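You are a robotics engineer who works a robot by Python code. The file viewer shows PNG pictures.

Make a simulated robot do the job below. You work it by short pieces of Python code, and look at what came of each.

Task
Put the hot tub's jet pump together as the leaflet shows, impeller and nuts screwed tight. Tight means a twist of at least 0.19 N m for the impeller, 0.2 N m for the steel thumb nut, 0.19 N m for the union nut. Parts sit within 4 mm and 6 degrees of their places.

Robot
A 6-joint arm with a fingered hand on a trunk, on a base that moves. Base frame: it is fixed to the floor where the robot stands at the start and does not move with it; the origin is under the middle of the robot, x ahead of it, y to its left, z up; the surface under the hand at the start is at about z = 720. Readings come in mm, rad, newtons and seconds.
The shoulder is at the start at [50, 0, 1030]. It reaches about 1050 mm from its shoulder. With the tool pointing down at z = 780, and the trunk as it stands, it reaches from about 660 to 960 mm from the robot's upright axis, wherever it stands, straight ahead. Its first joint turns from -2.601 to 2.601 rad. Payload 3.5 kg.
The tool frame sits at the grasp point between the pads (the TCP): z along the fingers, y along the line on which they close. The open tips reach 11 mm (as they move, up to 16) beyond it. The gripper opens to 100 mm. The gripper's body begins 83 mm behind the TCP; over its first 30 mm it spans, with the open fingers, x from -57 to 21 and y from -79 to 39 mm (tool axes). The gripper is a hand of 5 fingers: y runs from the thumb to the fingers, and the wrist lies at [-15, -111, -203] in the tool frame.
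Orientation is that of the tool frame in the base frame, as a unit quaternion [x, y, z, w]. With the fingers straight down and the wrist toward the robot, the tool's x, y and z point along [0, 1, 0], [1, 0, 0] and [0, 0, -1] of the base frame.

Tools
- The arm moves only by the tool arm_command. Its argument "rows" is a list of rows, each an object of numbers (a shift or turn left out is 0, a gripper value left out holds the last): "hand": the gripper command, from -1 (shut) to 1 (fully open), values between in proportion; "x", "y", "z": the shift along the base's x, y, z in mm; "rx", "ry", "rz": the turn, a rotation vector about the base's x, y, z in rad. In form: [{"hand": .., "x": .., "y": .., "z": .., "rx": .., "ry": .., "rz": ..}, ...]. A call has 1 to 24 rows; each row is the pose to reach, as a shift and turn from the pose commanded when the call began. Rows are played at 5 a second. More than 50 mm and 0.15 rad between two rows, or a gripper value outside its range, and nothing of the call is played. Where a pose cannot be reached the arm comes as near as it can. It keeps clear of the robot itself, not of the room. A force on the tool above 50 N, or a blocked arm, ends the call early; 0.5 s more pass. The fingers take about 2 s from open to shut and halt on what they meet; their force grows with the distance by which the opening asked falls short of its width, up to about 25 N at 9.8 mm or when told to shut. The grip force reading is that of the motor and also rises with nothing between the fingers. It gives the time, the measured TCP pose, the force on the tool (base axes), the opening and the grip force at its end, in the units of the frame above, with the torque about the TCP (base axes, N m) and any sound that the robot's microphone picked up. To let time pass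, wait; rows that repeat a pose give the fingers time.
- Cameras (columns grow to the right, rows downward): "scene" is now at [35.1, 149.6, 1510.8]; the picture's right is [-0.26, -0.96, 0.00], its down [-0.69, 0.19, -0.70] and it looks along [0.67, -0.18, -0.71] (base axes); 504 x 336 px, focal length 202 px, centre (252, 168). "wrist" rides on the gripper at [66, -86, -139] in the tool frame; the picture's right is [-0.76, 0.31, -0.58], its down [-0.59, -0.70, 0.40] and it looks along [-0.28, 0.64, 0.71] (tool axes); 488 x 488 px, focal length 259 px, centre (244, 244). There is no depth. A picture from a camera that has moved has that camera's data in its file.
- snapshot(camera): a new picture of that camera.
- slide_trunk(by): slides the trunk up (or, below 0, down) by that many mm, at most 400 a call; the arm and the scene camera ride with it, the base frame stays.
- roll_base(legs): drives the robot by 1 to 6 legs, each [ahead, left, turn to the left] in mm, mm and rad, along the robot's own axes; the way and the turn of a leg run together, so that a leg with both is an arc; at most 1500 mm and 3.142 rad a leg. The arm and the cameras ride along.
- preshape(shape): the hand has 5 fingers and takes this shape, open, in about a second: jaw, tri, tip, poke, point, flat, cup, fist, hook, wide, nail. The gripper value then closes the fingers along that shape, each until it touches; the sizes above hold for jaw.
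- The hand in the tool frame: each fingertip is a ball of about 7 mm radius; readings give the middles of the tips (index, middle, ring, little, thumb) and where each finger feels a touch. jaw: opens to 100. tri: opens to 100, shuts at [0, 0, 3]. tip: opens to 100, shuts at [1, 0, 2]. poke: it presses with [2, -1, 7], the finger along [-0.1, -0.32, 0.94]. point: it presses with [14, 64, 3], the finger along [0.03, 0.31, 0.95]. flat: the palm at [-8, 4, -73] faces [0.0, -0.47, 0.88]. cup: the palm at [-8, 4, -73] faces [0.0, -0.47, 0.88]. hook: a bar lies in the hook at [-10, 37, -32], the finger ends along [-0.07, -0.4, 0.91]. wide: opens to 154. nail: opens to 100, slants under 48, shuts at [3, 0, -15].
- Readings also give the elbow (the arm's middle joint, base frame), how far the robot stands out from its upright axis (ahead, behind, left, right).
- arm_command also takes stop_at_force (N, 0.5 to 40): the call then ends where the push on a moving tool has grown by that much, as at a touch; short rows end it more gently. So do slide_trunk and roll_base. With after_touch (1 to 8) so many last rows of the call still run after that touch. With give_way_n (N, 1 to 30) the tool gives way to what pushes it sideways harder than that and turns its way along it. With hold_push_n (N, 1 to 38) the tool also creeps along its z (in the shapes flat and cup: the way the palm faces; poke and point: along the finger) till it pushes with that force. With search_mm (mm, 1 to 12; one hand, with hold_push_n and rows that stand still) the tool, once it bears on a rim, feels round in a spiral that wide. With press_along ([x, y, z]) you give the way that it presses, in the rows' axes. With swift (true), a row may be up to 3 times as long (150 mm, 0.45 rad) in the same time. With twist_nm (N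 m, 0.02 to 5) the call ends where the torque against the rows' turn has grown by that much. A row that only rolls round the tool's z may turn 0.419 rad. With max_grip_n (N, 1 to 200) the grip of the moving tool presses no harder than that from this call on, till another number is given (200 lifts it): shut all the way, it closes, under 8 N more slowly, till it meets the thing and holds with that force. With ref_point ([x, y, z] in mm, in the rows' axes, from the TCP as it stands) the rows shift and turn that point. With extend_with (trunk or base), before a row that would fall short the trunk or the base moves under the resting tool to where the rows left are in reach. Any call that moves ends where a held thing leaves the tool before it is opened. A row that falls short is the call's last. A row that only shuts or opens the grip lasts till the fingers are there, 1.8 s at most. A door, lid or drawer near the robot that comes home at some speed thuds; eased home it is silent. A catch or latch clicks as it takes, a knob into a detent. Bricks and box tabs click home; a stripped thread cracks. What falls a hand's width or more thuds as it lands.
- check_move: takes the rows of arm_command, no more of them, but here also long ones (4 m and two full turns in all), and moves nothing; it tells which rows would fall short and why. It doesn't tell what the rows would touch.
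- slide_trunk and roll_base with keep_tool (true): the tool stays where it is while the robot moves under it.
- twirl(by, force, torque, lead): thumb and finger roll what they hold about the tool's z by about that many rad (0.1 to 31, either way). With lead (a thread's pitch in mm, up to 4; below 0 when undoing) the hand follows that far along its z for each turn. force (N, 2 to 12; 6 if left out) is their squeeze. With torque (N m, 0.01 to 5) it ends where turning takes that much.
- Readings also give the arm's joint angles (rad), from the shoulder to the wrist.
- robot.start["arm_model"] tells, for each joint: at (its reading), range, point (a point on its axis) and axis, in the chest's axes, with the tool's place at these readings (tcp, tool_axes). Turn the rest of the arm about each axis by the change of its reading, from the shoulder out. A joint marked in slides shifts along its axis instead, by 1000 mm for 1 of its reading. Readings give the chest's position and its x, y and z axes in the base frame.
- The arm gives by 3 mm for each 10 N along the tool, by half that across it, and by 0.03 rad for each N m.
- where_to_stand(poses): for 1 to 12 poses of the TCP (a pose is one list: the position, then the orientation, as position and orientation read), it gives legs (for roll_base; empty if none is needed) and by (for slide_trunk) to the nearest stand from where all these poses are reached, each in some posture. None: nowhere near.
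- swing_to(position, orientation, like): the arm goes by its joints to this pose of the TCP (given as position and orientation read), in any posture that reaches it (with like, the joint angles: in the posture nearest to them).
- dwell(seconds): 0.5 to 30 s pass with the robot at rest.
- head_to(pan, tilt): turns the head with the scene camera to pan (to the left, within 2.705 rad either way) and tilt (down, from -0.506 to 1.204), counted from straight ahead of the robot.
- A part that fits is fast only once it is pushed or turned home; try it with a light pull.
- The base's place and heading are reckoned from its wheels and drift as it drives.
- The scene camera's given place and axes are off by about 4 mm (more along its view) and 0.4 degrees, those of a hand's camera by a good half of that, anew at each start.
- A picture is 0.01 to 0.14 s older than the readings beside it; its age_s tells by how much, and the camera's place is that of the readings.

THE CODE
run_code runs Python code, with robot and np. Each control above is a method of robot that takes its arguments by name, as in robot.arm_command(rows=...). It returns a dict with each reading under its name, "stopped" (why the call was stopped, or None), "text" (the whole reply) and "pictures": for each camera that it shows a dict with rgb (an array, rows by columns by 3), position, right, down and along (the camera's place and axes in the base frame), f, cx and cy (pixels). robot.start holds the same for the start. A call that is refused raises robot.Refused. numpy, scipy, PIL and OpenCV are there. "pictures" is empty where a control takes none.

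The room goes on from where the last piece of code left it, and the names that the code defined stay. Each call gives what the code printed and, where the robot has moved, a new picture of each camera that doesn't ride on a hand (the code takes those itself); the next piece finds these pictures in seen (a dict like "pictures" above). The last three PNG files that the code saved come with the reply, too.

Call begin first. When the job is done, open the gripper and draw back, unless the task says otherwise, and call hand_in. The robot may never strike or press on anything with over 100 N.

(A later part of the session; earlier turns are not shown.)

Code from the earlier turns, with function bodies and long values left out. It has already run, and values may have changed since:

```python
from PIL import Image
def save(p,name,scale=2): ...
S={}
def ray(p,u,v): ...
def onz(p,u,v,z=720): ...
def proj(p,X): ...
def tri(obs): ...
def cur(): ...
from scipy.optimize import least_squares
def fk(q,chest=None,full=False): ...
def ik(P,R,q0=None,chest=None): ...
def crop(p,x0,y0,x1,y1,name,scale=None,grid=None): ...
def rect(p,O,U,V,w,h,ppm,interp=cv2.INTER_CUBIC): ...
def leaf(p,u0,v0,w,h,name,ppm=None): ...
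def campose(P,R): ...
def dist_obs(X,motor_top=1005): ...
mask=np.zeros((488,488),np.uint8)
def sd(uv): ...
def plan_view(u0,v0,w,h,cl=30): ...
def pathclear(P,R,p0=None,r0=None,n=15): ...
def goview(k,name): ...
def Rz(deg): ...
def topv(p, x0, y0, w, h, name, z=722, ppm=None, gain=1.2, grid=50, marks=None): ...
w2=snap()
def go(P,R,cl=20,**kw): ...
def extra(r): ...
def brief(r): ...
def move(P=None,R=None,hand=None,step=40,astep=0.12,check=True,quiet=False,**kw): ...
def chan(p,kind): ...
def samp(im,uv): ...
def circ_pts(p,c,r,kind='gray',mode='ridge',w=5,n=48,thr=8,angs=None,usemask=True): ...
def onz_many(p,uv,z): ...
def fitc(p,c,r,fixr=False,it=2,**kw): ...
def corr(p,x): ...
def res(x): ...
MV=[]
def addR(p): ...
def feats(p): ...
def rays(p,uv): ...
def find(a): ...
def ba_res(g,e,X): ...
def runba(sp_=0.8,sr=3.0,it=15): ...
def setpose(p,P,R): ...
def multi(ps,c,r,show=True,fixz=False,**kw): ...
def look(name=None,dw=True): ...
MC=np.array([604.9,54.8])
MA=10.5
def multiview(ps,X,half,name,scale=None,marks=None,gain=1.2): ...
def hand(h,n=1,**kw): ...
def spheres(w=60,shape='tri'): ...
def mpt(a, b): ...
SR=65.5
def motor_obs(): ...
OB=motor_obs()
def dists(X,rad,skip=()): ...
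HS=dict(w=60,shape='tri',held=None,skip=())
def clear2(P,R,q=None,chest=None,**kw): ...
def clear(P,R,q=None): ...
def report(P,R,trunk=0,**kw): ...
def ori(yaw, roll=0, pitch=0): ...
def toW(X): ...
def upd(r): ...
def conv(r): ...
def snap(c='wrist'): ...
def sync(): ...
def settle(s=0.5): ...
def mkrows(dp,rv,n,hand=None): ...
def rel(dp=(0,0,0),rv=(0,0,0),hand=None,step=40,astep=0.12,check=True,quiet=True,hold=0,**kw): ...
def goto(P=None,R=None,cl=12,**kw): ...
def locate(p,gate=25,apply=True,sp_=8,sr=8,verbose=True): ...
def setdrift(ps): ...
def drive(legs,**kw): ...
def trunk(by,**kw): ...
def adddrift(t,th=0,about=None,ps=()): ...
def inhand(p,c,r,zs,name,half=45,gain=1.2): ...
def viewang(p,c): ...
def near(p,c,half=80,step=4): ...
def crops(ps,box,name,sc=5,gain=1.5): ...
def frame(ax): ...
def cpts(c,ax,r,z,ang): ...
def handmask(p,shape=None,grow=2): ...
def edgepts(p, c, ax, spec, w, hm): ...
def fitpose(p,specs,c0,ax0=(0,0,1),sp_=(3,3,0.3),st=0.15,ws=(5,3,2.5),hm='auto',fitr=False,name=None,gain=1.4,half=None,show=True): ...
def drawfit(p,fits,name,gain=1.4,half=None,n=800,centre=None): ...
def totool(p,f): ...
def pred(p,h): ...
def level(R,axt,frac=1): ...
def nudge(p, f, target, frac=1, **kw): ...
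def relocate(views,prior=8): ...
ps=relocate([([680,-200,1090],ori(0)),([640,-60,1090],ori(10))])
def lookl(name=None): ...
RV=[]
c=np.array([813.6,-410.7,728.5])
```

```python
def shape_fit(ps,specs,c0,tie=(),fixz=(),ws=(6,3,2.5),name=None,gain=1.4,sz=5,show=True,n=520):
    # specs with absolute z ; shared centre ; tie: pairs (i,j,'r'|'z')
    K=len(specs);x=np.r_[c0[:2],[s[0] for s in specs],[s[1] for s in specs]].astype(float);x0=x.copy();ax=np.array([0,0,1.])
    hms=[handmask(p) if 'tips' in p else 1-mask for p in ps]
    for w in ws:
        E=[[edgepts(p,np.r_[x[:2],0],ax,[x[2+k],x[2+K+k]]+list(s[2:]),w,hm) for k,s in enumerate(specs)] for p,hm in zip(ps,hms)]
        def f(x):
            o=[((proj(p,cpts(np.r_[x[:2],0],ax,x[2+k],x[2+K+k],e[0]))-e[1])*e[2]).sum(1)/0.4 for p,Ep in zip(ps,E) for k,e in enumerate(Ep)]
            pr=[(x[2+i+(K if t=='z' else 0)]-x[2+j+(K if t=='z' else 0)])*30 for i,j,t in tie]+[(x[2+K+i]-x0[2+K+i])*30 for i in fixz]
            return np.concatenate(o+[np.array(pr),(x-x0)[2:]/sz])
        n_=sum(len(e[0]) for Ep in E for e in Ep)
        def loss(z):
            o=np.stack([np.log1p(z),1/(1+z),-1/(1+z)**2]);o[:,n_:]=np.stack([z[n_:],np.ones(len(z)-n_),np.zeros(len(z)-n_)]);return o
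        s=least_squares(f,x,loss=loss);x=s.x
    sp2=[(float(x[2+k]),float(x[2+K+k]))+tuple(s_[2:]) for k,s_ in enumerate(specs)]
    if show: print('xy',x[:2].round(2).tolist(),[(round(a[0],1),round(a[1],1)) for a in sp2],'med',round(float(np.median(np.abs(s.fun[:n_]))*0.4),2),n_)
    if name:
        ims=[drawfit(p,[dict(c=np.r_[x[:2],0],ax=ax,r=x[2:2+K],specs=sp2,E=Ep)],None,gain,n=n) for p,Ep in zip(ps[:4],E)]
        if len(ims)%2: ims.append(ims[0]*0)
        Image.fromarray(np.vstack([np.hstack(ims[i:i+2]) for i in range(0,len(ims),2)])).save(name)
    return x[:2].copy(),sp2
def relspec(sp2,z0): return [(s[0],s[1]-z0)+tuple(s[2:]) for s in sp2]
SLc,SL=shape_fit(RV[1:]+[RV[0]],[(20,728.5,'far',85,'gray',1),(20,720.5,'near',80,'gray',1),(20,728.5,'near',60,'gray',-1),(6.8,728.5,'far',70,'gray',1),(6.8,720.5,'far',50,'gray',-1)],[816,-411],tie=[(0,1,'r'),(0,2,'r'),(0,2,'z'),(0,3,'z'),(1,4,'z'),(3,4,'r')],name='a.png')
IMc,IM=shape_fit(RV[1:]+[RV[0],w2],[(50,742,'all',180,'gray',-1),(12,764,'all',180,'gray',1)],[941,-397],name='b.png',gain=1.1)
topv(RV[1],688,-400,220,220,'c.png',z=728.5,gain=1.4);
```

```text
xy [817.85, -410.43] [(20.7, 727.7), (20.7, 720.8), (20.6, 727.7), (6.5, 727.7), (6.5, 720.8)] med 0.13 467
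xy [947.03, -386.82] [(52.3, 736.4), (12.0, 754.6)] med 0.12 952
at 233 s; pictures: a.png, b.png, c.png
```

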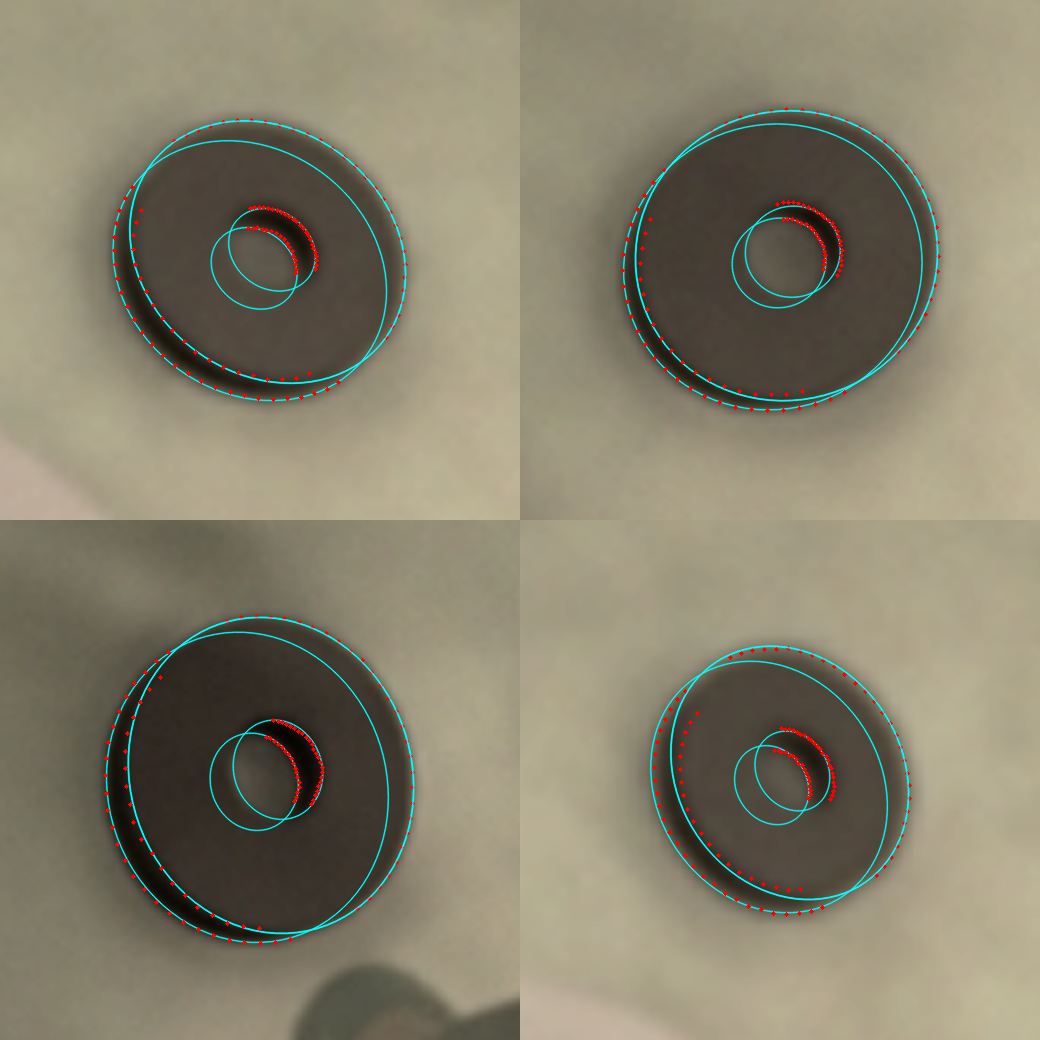

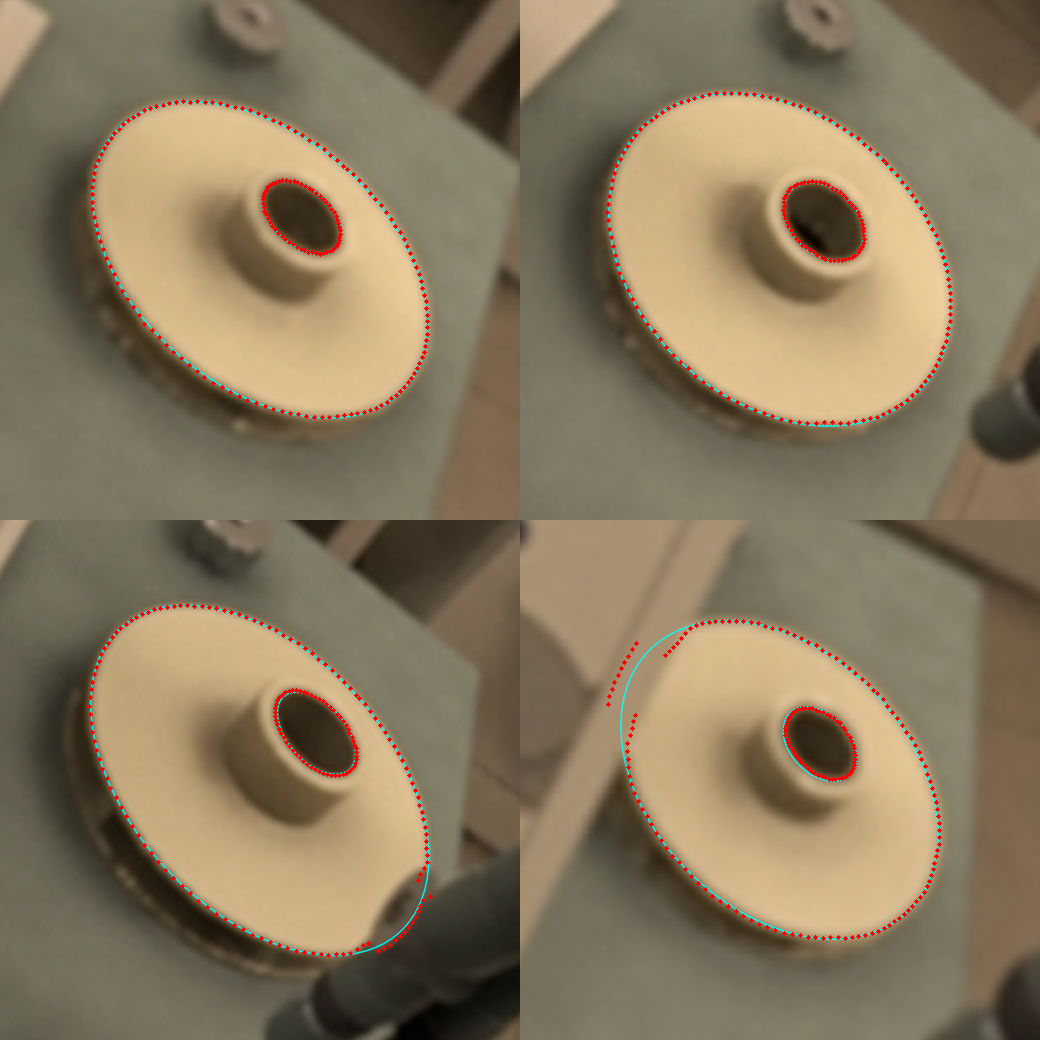

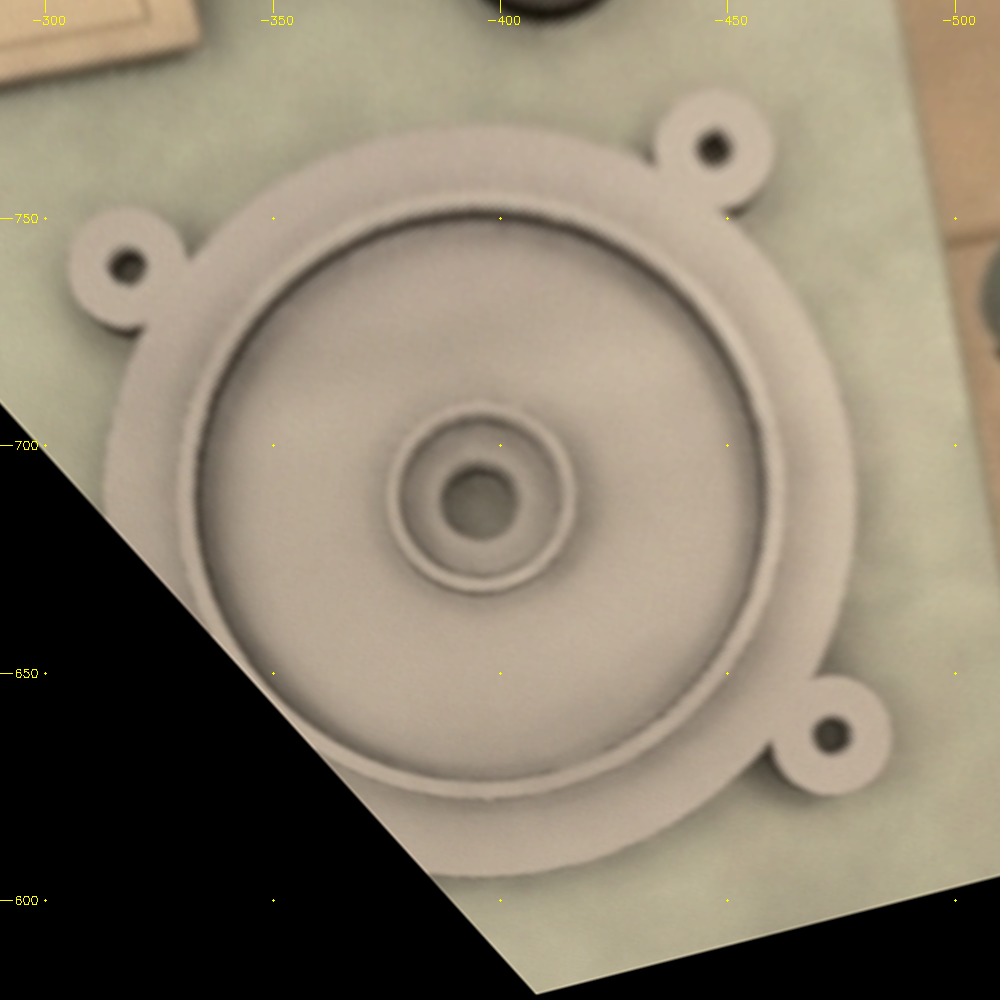

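```python
ps=RV+[w2]
PLc,PL=shape_fit(ps,[(82.5,728.5,'far',80,'red',-1),(63,736,'far',70,'gray',1),(63,728.5,'far',50,'gray',-1),(8.3,728.5,'all',180,'gray',1),(19,734,'all',180,'gray','r'),(64.7,736,'all',180,'gray','r')],[687.5,-395.5],tie=[(1,2,'r')],ws=(4,3,2),name='a.png')
EARS=[]
for c in([765.5,-447],[739,-318],[636.5,-473],[610,-344]):
    EARS.append(shape_fit(ps,[(13,728.5,'far',100,'red',-1),(4.2,728.5,'all',180,'gray',1)],c,tie=[(0,1,'z')],ws=(4,3,2))[0])
print([(np.linalg.norm(e_-PLc).round(2),np.degrees(np.arctan2(*(e_-PLc)[::-1])).round(2)) for e_ in EARS])
crop(RV[3],0,300,260,488,'b.png')
```

```text
xy [687.22, -395.46] [(83.0, 729.1), (61.1, 737.9), (61.1, 730.4), (8.2, 729.0), (19.0, 736.9), (62.9, 737.4)] med 0.13 1271
xy [765.02, -446.94] [(13.2, 729.0), (3.8, 729.0)] med 0.26 351
xy [738.84, -318.35] [(13.3, 729.7), (3.7, 729.7)] med 0.12 251
xy [636.04, -472.28] [(13.2, 730.7), (3.6, 730.7)] med 0.26 236
xy [610.13, -344.17] [(12.9, 729.7), (3.8, 729.7)] med 0.12 162
[(np.float64(93.29), np.float64(-33.5)), (np.float64(92.79), np.float64(56.2)), (np.float64(92.31), np.float64(-123.67)), (np.float64(92.6), np.float64(146.37))]
b.png origin 0 300 scale 3
at 233 s; pictures: a.png, b.png
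```

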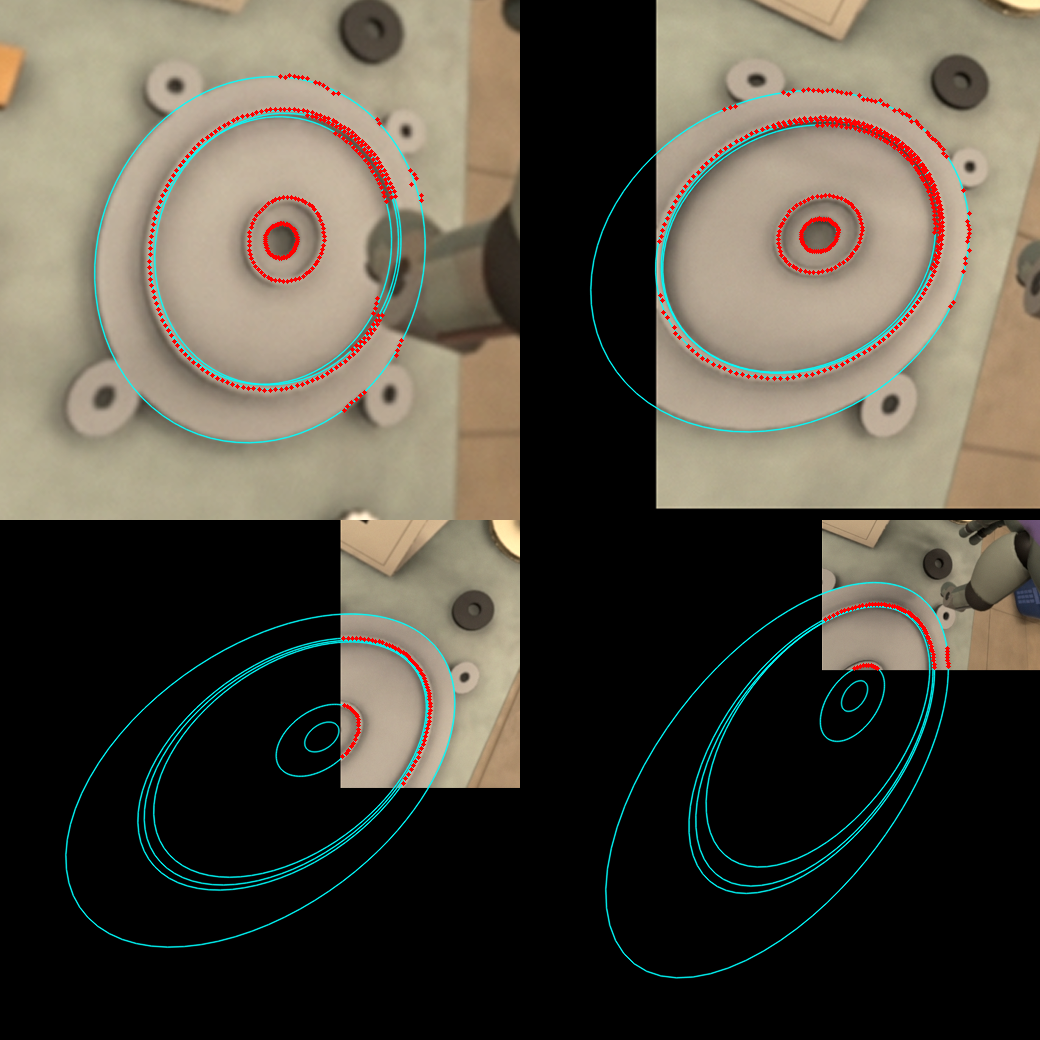

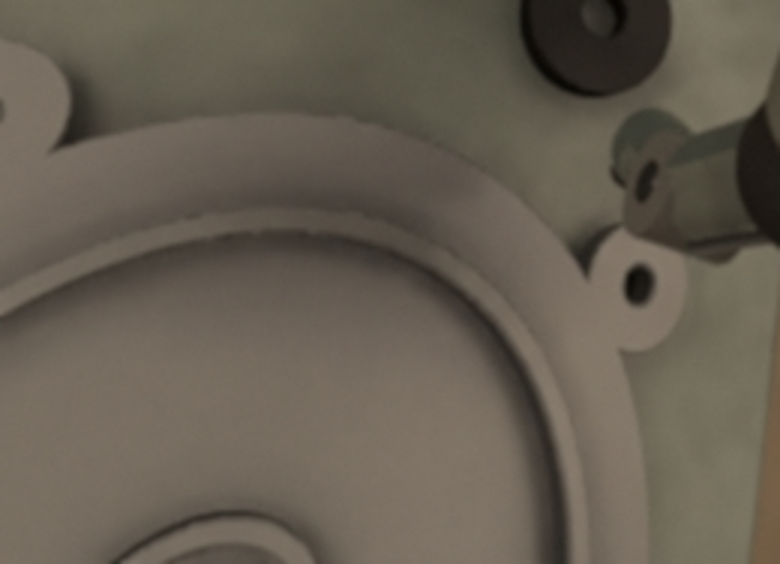

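```python
OB['imp']=(*IMc,52.5,720,737);OB['impeye']=(*IMc,16,720,755);OB['plate']=(*PLc,83,720,737)
SLs=relspec(SL,720.6)
hand(0.08);settle();HS.update(w=54,shape='tri',held=None,skip=('table',))
R=ori(5);c=np.array([*SLc,720.6]);P=c-R.apply([0,-2,0]);P[2]=745
goto(P,R,cl=3);p=look();f=fitpose(p,SLs,c,sp_=(3,3,0.01),st=0.001)
d=f['c']-(p['Pt']+p['Rt'].apply([0,-2,0]));print(d)
rel([d[0],d[1],-8])
r=rel([0,0,-10],step=1,stop_at_force=2,quiet=False)
r=upd(robot.arm_command(rows=[dict(hand=0.08)]*4,hold_push_n=3));brief(r)
r=upd(robot.arm_command(rows=[dict(hand=-1)]*4,hold_push_n=3,max_grip_n=5));brief(r);settle();sync()
p1=look();brief(S['r']);print(S['r']['fingertips'])
rel([0,0,9],step=3);p2=look();brief(S['r'])
crops([p1,p2],(185,250,285,350),'a.png',gain=1.8)
```

```text
c [816.97, -410.45, 720.6] tilt deg [-0.0, 0.0] r  107 / 108 med 0.12
[ -2.5   1.8 -24.2]
t 238.5 pos [ 817.8 -408.5  732.9] F [-0.4, -0.3, 0.5] M [0.0, 0.01, 0.02] w 53.5 g 0.2 stop stopped in row 7: the force on the tool changed by as much as was asked; the commanded pose now lies on the row's line, as far along as the tool got ['touch: [-, -, -, -, [3.3, -38.5, 12.2]]', "stopped in row 7: the force on the tool changed by as much as was asked; the commanded pose now lies on the row's line, as far along as the tool got"]
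t 239.4 pos [ 817.6 -408.6  732.5] F [-0.37, 0.0, 2.4] M [0.0, 0.02, 0.03] w 54.3 g 0.1 stop None ['touch: [-, [-12.7, 35.6, 11.0], -, -, [4.2, -36.9, 12.3]]']
t 240.8 pos [ 817.6 -408.6  733. ] F [-0.49, -0.05, 3.3] M [0.02, 0.14, 0.02] w 33.1 g 5.1 stop None ['touch: [[7.5, 14.2, 4.0], [-8.2, 17.6, 7.4], -, -, [2.0, -31.2, 9.5]]']
t 241.8 pos [ 817.8 -409.   732.8] F [-0.74, 0.13, 4.37] M [-0.02, 0.0, -0.04] w 32.6 g 5.2 stop None ['touch: [[6.8, 14.4, 4.0], [-9.2, 19.3, 7.8], -, -, [-0.1, -26.1, 5.6]]']
[[9.2, 19.2, 3.8], [-8.2, 21.6, 3.6], [-22.7, -18.4, -51.5], [-31.2, -17.4, -60.3], [0.5, -29.5, 2.8]]
t 243.3 pos [ 818.6 -410.1  739.2] F [0.07, 0.08, -0.15] M [-0.01, -0.03, -0.01] w 30.0 g 3.2 stop None ['touch: [[6.9, 13.3, 3.5], [-7.2, 16.0, 4.2], -, -, [-2.1, -23.4, 4.4]]']
at 243 s; pictures: scene, a.png
```

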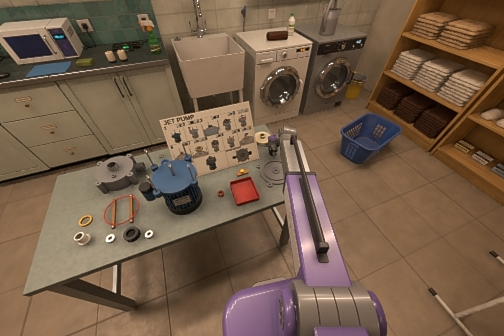

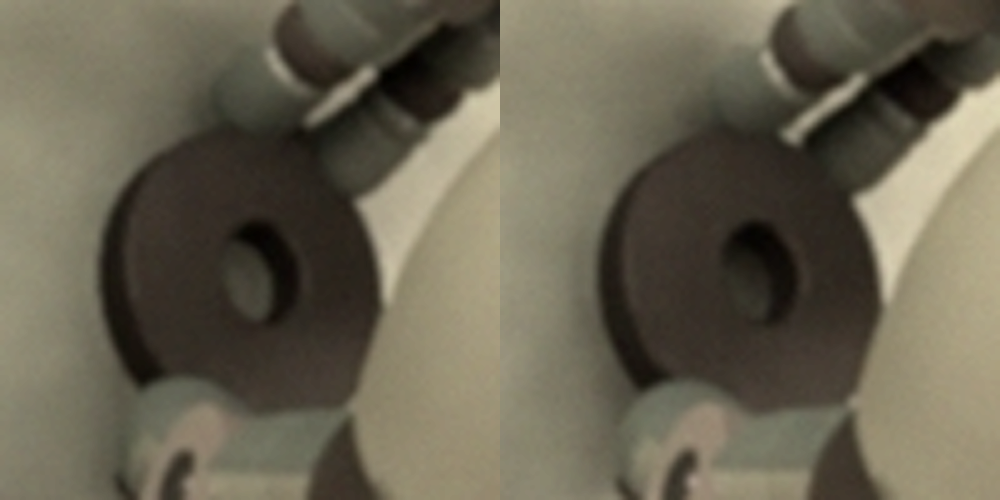

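```python
f1=fitpose(p1,SLs,[*SLc,720.6],sp_=(3,3,0.01),st=0.02);H=totool(p1,f1);print(H)
f2=fitpose(p2,SLs,*pred(p2,H),sp_=(1,1,1));print(totool(p2,f2)[0].round(2).tolist())
settle(6);p3=look();brief(S['r']);f3=fitpose(p3,SLs,*pred(p3,H),sp_=(1,1,1),name='b.png');print(totool(p3,f3)[0].round(2).tolist())
crops([p2,p3],(185,250,285,350),'a.png',gain=1.8)
```

```text
c [813.38, -411.71, 720.6] tilt deg [-0.2, 0.1] r  81 / 85 med 0.15
(array([-2.6, -4.3, 11.1]), array([-0., -0., -1.]))
c [813.87, -412.39, 726.44] tilt deg [-0.2, 0.4] r  81 / 88 med 0.14
[-2.67, -4.44, 11.48]
t 249.8 pos [ 818.6 -410.1  739.2] F [-0.17, 0.18, 0.07] M [0.01, -0.01, -0.03] w 32.7 g 3.2 stop None ['touch: [[7.2, 13.6, 4.8], [-7.6, 16.0, 4.7], -, -, [-1.3, -24.9, 2.9]]']
c [813.93, -412.75, 726.74] tilt deg [-0.8, 1.3] r  81 / 88 med 0.12
[-3.04, -4.41, 11.14]
at 250 s; pictures: scene, b.png, a.png
```

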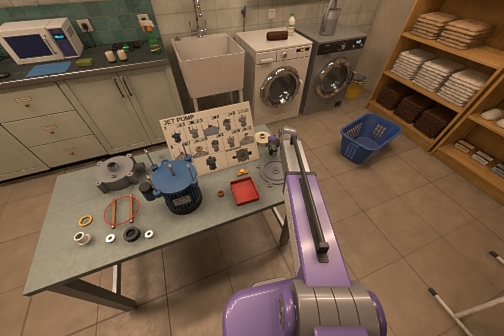

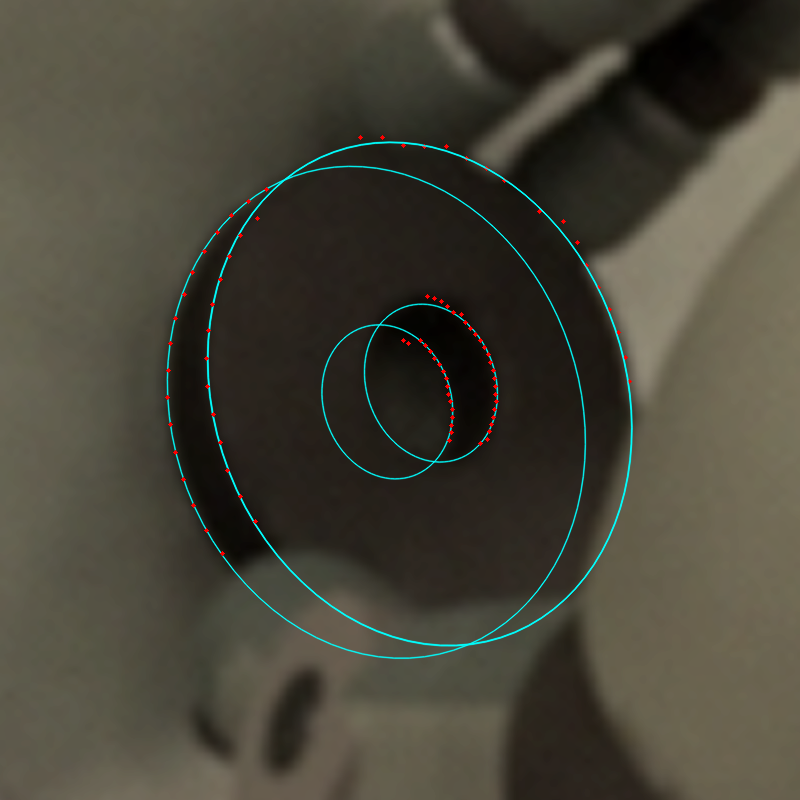

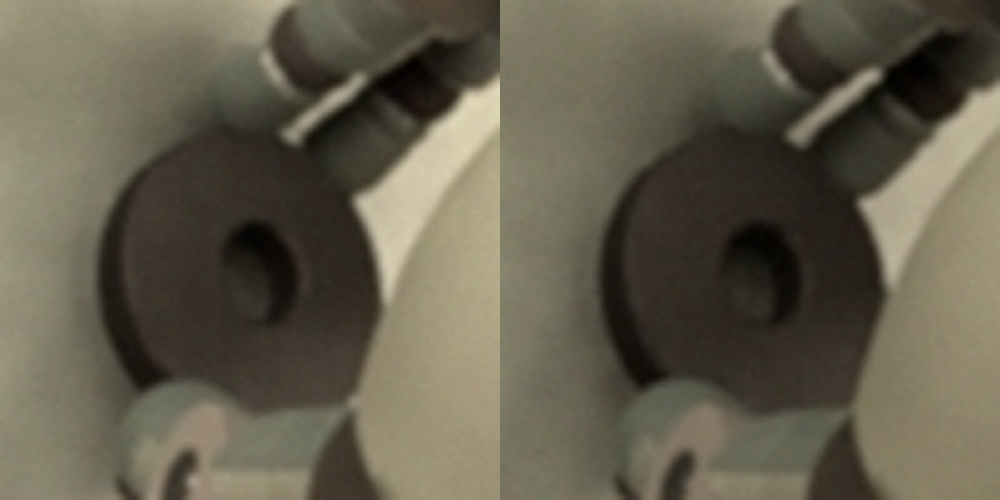

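```python
H=totool(p3,f3);HS.update(w=40,held=np.array([[*H[0],8]]),skip=())
rel([-10,0,60],step=15)
goto([720,-330,950],ori(10.5),step=30);goto([640,-100,1050],ori(10.5),step=30);pa=lookl()
R=ori(10.5);P=np.array([*MC,1040])-R.apply(H[0]);goto(P,R,step=30);pb=lookl()
P=np.array([*MC,975])-R.apply(H[0]);report(P-[0,0,62],R,skip=('shaft','flange'),held=None);goto(P,R,cl=3,step=20);p=lookl('w.png');print(p['Pt']-p['P'],extra(S['r']))
FLc,FL=shape_fit(MV+[pa,pb,p],[(80,912.7,'all',180,'blue',-1)],MC,ws=(4,2.5))
SHc,SH=shape_fit([pa,pb,p]+MV,[(6,912.7,'near',70,'gray',1),(4,961,'all',180,'gray',-1)],MC,ws=(3,2),name='a.png',sz=1)
```

```text
[608.7  58.6 924.1] q [-0.64, 1.75, 0.0, 0.07, -0.29, -1.17, 0.49] err 0.0 [('body', 14), ('stud1', 25), ('stud2', 32), ('stud3', 34)]
[-0.3  0.1  0.3] ['touch: [[7.5, 14.0, 4.6], [-8.4, 16.3, 4.5], -, -, [-1.1, -23.8, 3.4]]']
xy [604.97, 54.77] [(83.6, 899.8)] med 0.23 1137
xy [604.99, 54.71] [(6.1, 903.8), (3.0, 965.5)] med 0.15 503
at 262 s; pictures: scene, w.png, a.png
```

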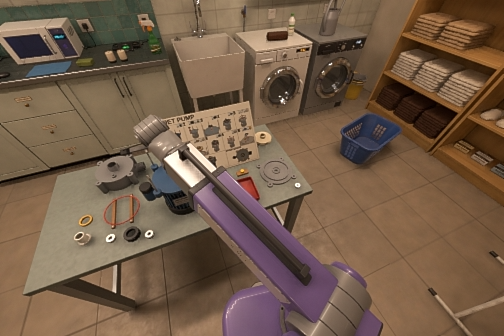

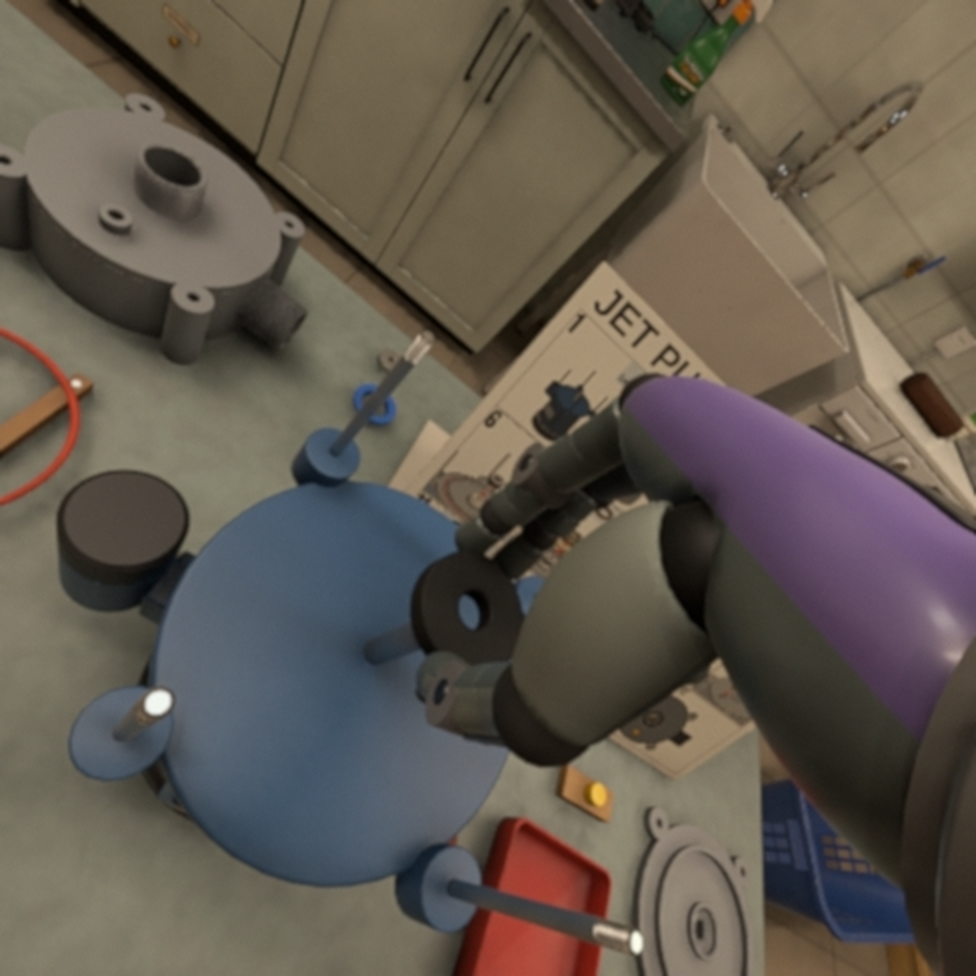

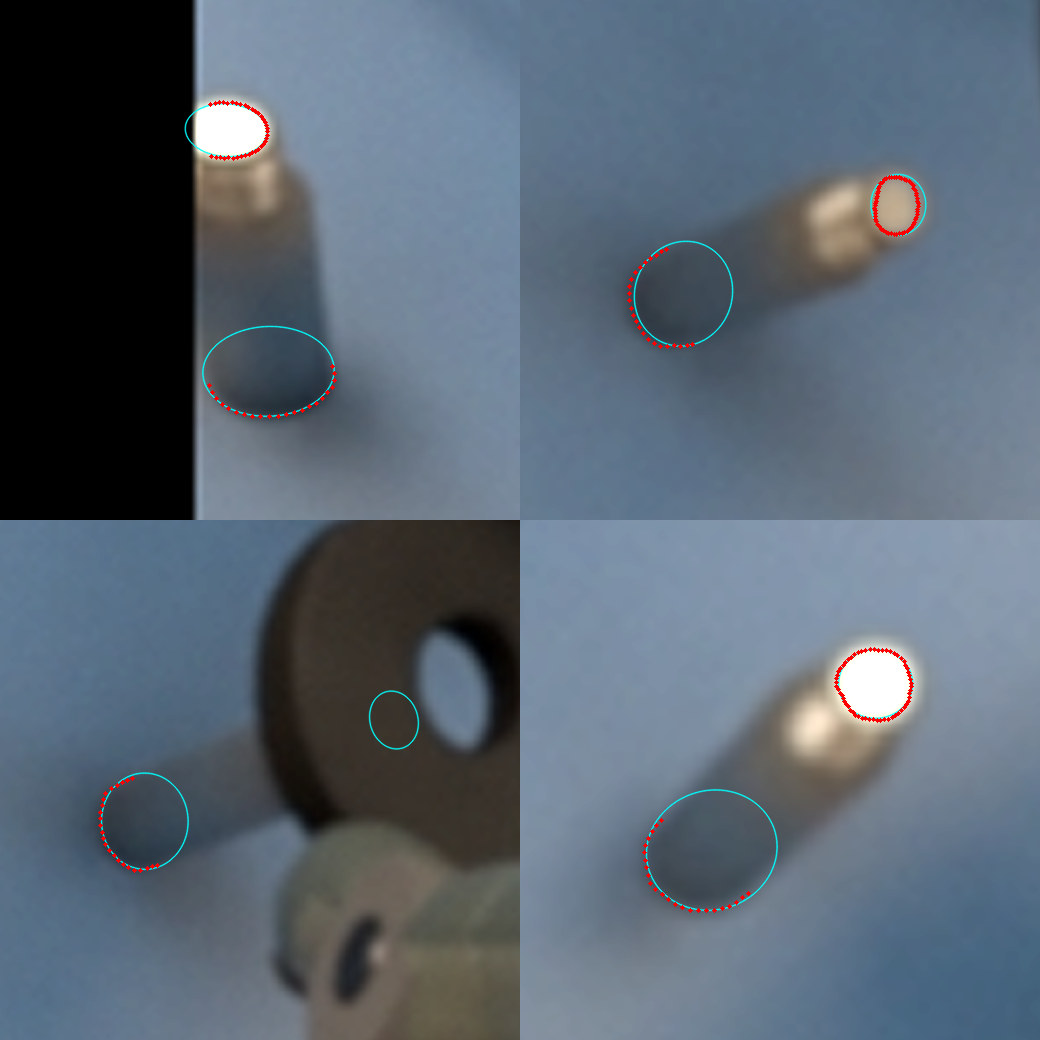

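```python
MC=np.array([605.0,54.75]);OB['flange']=(*MC,83.5,888,902);OB['shaft']=(*MC,6,900,966)
FLs=[(83.3,0,'all',180,'blue',-1),(6.1,1,'near',70,'gray',1)]
fm=fitpose(p,FLs,[*MC,901],sp_=(2,2,1),st=0.002)
f=fitpose(p,SLs,*pred(p,H),sp_=(1,1,0.3));H=totool(p,f);print(H)
nudge(p,f,[*(fm['c'][:2]+MC)/2,970],frac=0.7)
r=rel([0,0,-24],step=1.5,stop_at_force=2,quiet=False)
p=lookl();f=fitpose(p,SLs,*pred(p,H),sp_=(1,1,1),name='a.png')
```

```text
c [604.74, 54.91, 900.88] tilt deg [0.0, 0.1] r  141 / 172 med 0.26
c [605.87, 55.04, 973.07] tilt deg [-0.4, -1.1] r  83 / 88 med 0.24
(array([-2.8, -4.1, 11.2]), array([-0., -0., -1.]))
nudge [-0.9 -0.1 -3.1] [-0.8  0.3  0. ]
t 266.1 pos [608.   58.5 957.1] F [2.1, -0.2, 0.7] M [0.01, 0.01, 0.04] w 31.5 g 3.8 stop None ['touch: [[7.1, 15.1, 4.3], [-7.6, 16.3, 4.2], -, -, [-1.8, -24.3, 3.1]]']
c [604.26, 54.96, 946.74] tilt deg [-0.4, 0.6] r  40 / 64 med 0.32
at 267 s; pictures: scene, a.png
```

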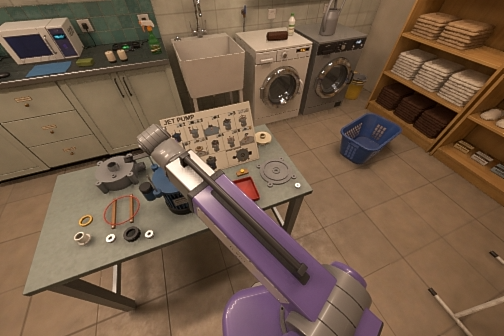

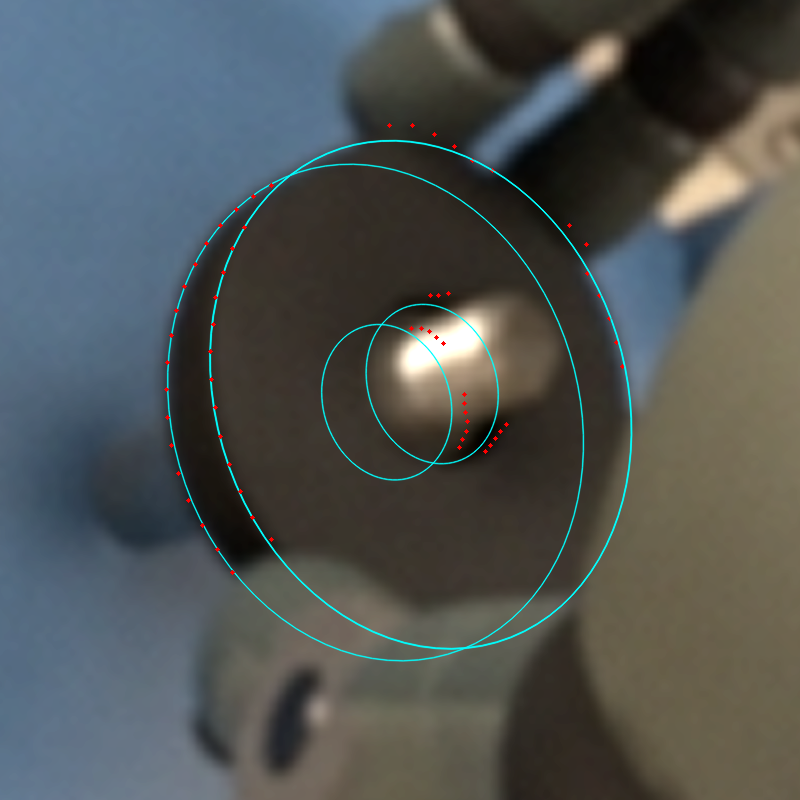

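```python
brief(S['r'])
r=rel([0.3,0,-36],step=2.5,stop_at_force=3,quiet=False)
if not r['stopped']: r=rel([0,0,-14],step=1,stop_at_force=3,quiet=False)
p=lookl();brief(S['r']);print(pred(p,H));f=fitpose(p,SLs[:3],*pred(p,H),sp_=(1,1,1),name='a.png')
```

```text
t 266.6 pos [608.   58.6 957.2] F [1.6, 0.01, 0.71] M [-0.01, 0.0, 0.03] w 31.4 g 3.9 stop None ['touch: [[7.0, 15.5, 4.1], [-7.8, 15.9, 3.7], -, -, [-1.6, -24.2, 4.1]]']
t 270.0 pos [609.4  58.1 921.5] F [0.3, 0.0, 0.1] M [0.02, 0.04, 0.02] w 31.8 g 3.2 stop None ['touch: [[8.4, 13.5, 3.8], [-6.8, 16.4, 3.7], -, -, [-0.3, -24.4, 3.5]]']
t 272.6 pos [608.6  59.4 914.5] F [0.0, 0.0, 1.0] M [0.0, 0.0, -0.02] w 32.0 g 4.5 stop stopped in row 10: the force on the tool changed by as much as was asked; the commanded pose now lies on the row's line, as far along as the tool got ['touch: [[7.0, 13.8, 4.3], [-9.4, 17.1, 5.6], -, -, [-0.6, -25.8, 3.5]]', "stopped in row 10: the force on the tool changed by as much as was asked; the commanded pose now lies on the row's line, as far along as the tool got"]
t 273.1 pos [608.1  59.5 914.6] F [0.96, 0.46, 0.62] M [-0.01, 0.0, 0.03] w 32.3 g 3.5 stop None ['touch: [[6.9, 14.2, 3.6], [-7.9, 16.8, 4.5], -, -, [-0.8, -23.7, 2.9]]']
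(array([603.9,  55. , 903.1]), array([-0., -0.,  1.]))
c [604.17, 55.02, 903.43] tilt deg [-1.4, -0.3] r  33 / 37 med 0.15
at 273 s; pictures: scene, a.png
```

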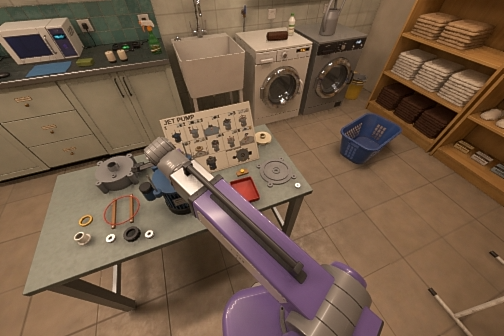

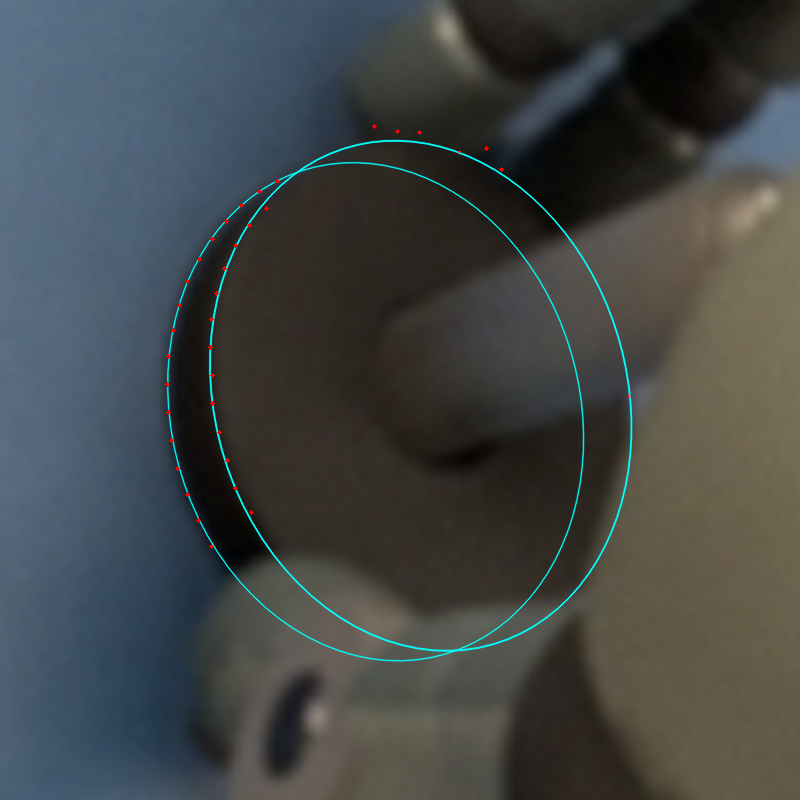

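```python
rel([0,0,0.7]);r=hand(0.1,2);brief(r);HS.update(w=56,held=None,skip=())
rel([0,0,70],step=15);pa=lookl();fitpose(pa,SLs[:3],[*MC,903],sp_=(.5,.5,2),name='a.png')
goto([608,50,1060],ori(10.5),cl=5);pb=lookl()
goto([600,10,1090],ori(10.5));pc=lookl('w.png')
STUD=[]
for a,b in[(1,1),(1,-1),(-1,-1),(-1,1)]:
    c=mpt(a*SR,b*SR)
    STUD.append(shape_fit([pa,pb,pc]+MV+ps[:0],[(2.3,1003.5,'all',180,'gray',-1),(13,912.7,'all',180,'blue',0)],c,ws=(3,2),sz=2))
    print(Rz(-MA).apply([*(STUD[-1][0]-MC),0]))
multiview([pa,pb,MV[1]],[*mpt(-SR,-SR),990],25,'b.png',marks=[[*mpt(-SR,-SR),1003.5,3],[*mpt(-SR,-SR),990,3]])
```

```text
t 275.5 pos [607.1  59.1 914. ] F [0.06, -0.19, 0.34] M [0.01, 0.05, -0.02] w 57.3 g 0.1 stop None []
c [604.72, 54.65, 902.52] tilt deg [-1.5, -0.1] r  64 / 71 med 0.13
xy [657.01, 131.29] [(1.8, 1004.3), (13.1, 913.5)] med 0.22 745
[65.1 65.8  0. ]
xy [681.25, 2.33] [(1.7, 1004.2), (13.0, 912.9)] med 0.26 630
[ 65.4 -65.4   0. ]
xy [552.42, -21.71] [(2.0, 1003.6), (13.4, 912.6)] med 0.25 718
[-65.6 -65.6   0. ]
xy [528.44, 107.31] [(2.1, 1002.4), (13.5, 910.6)] med 0.24 654
[-65.7  65.6   0. ]
at 281 s; pictures: scene, a.png, w.png, b.png
```

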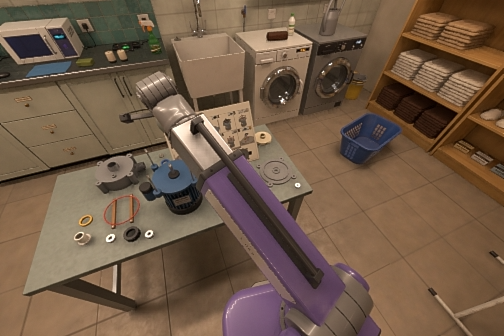

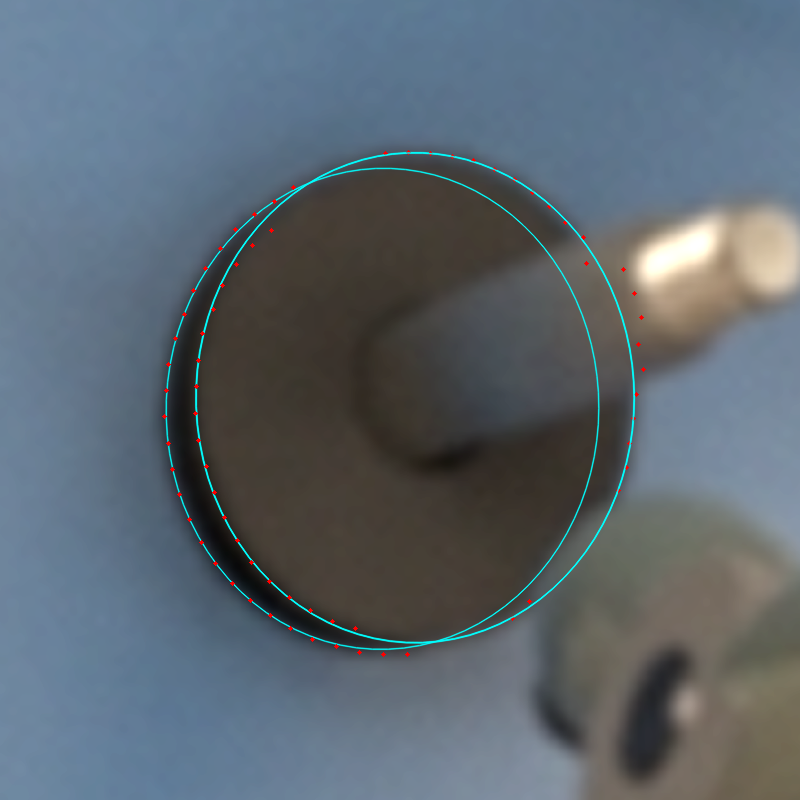

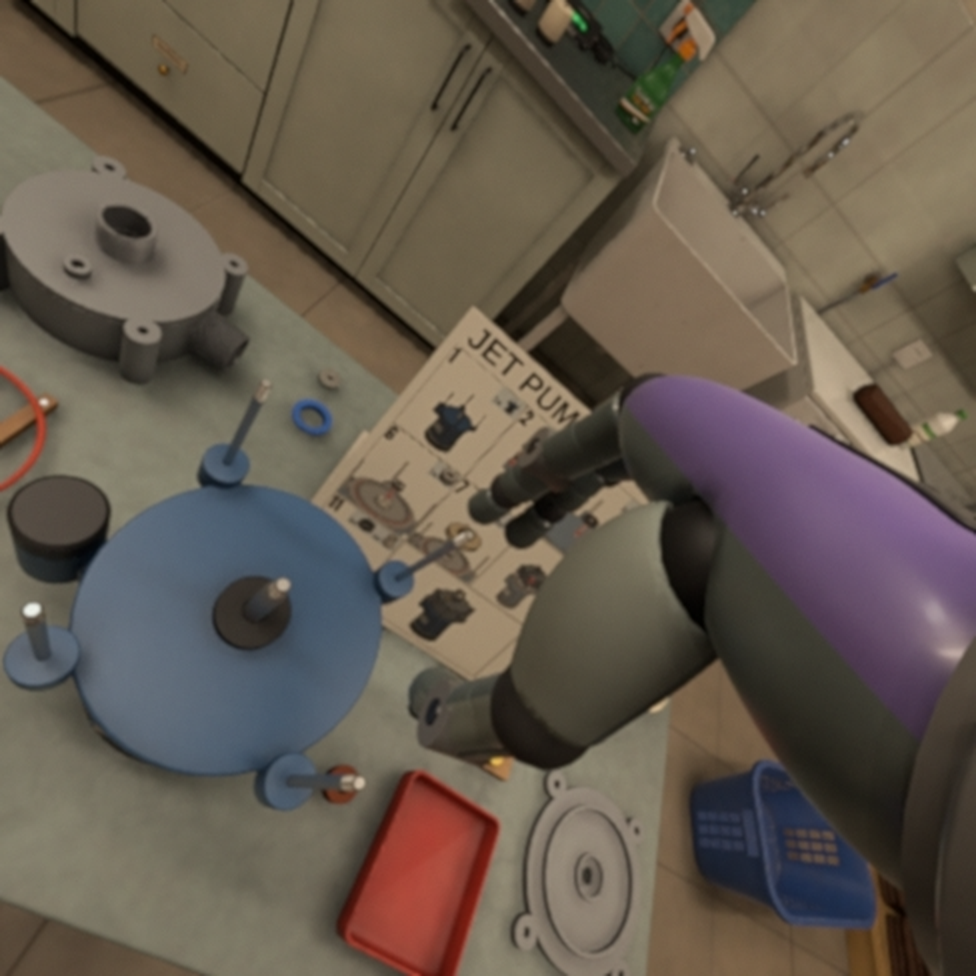

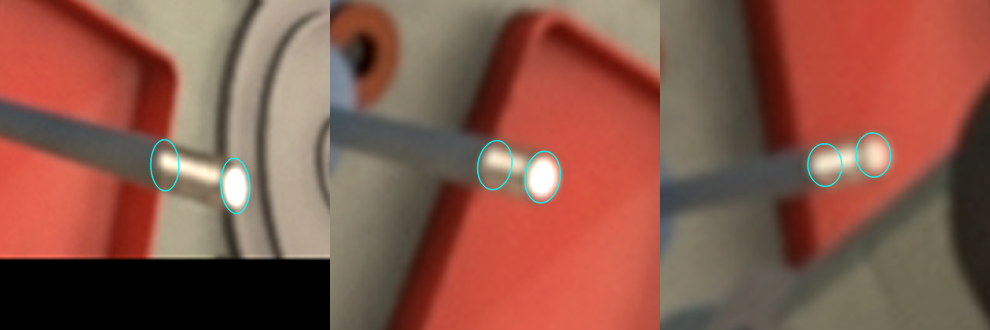

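```python
def pick_tri(c,R,zsurf,specs,open_=0.08,force=5,yoff=-3,xoff=0,push=3,cl=3,zc=None,fit=True):
    # c: part base centre ; zsurf: surface the fingertips stand on
    hand(open_);settle();c=np.array(c,float);off=np.array([xoff,yoff,0.])
    P=c-R.apply(off);P[2]=zsurf+27
    goto(P,R,cl=cl);p=look()
    if fit:
        f=fitpose(p,specs,c,sp_=(3,3,0.01),st=0.001);d=f['c']-(p['Pt']+p['Rt'].apply(off));print('d',d[:2]);assert np.linalg.norm(d[:2])<6
    else: d=np.zeros(3)
    rel([d[0],d[1],-10])
    r=rel([0,0,-10],step=1,stop_at_force=2,quiet=False)
    r=upd(robot.arm_command(rows=[dict(hand=open_)]*3,hold_push_n=push))
    r=upd(robot.arm_command(rows=[dict(hand=-1)]*4,hold_push_n=push,max_grip_n=force));settle();sync();brief(S['r'])
    return look()
R=ori(11.3)
goto([690,-300,1000],R);goto([690,-395,820],R);HS.update(skip=('plate',))
PLs=[(8.2,8.4,'all',180,'gray',1),(19,16.3,'all',180,'gray','r'),(62.9,16.8,'all',180,'gray','r')]
p1=pick_tri([*PLc,720.6],R,729.3,PLs,force=12,xoff=-1)
rel([0,0,10],step=3);p2=look('w.png');brief(S['r'])
f1=fitpose(p1,PLs,[*PLc,720.6],sp_=(3,3,0.01),st=0.01);H=totool(p1,f1);print(H)
f2=fitpose(p2,PLs,*pred(p2,H),sp_=(1,1,1));print(totool(p2,f2)[0].round(2).tolist())
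```

```text
c [685.88, -395.78, 720.6] tilt deg [-0.0, 0.0] r  182 / 222 med 0.28
d [-1.9  0.9]
t 292.6 pos [ 688.5 -394.4  741.1] F [-0.7, 0.0, 0.5] M [0.0, 0.0, -0.01] w 55.0 g 4.9 stop stopped in row 7: the force on the tool changed by as much as was asked; the commanded pose now lies on the row's line, as far along as the tool got ["stopped in row 7: the force on the tool changed by as much as was asked; the commanded pose now lies on the row's line, as far along as the tool got"]
t 300.2 pos [ 687.4 -392.9  742.3] F [0.59, -0.79, 4.44] M [0.0, 0.03, -0.01] w 56.2 g 0.1 stop None ['touch: [-, [-12.2, 37.1, 12.1], -, -, [3.5, -36.5, 12.9]]']
t 302.7 pos [ 687.6 -393.9  750.3] F [-0.18, -0.02, 0.01] M [0.02, -0.01, 0.04] w 55.7 g 0.1 stop None []
c [685.92, -394.89, 720.6] tilt deg [-0.1, 0.3] r  167 / 218 med 0.39
(array([-1.4, -1.5, 21.1]), array([ 0., -0., -1.]))
c [684.86, -393.8, 724.6] tilt deg [-0.5, -6.3] r  110 / 192 med 0.7
[0.48, -1.75, 25.6]
at 303 s; pictures: scene, w.png
```

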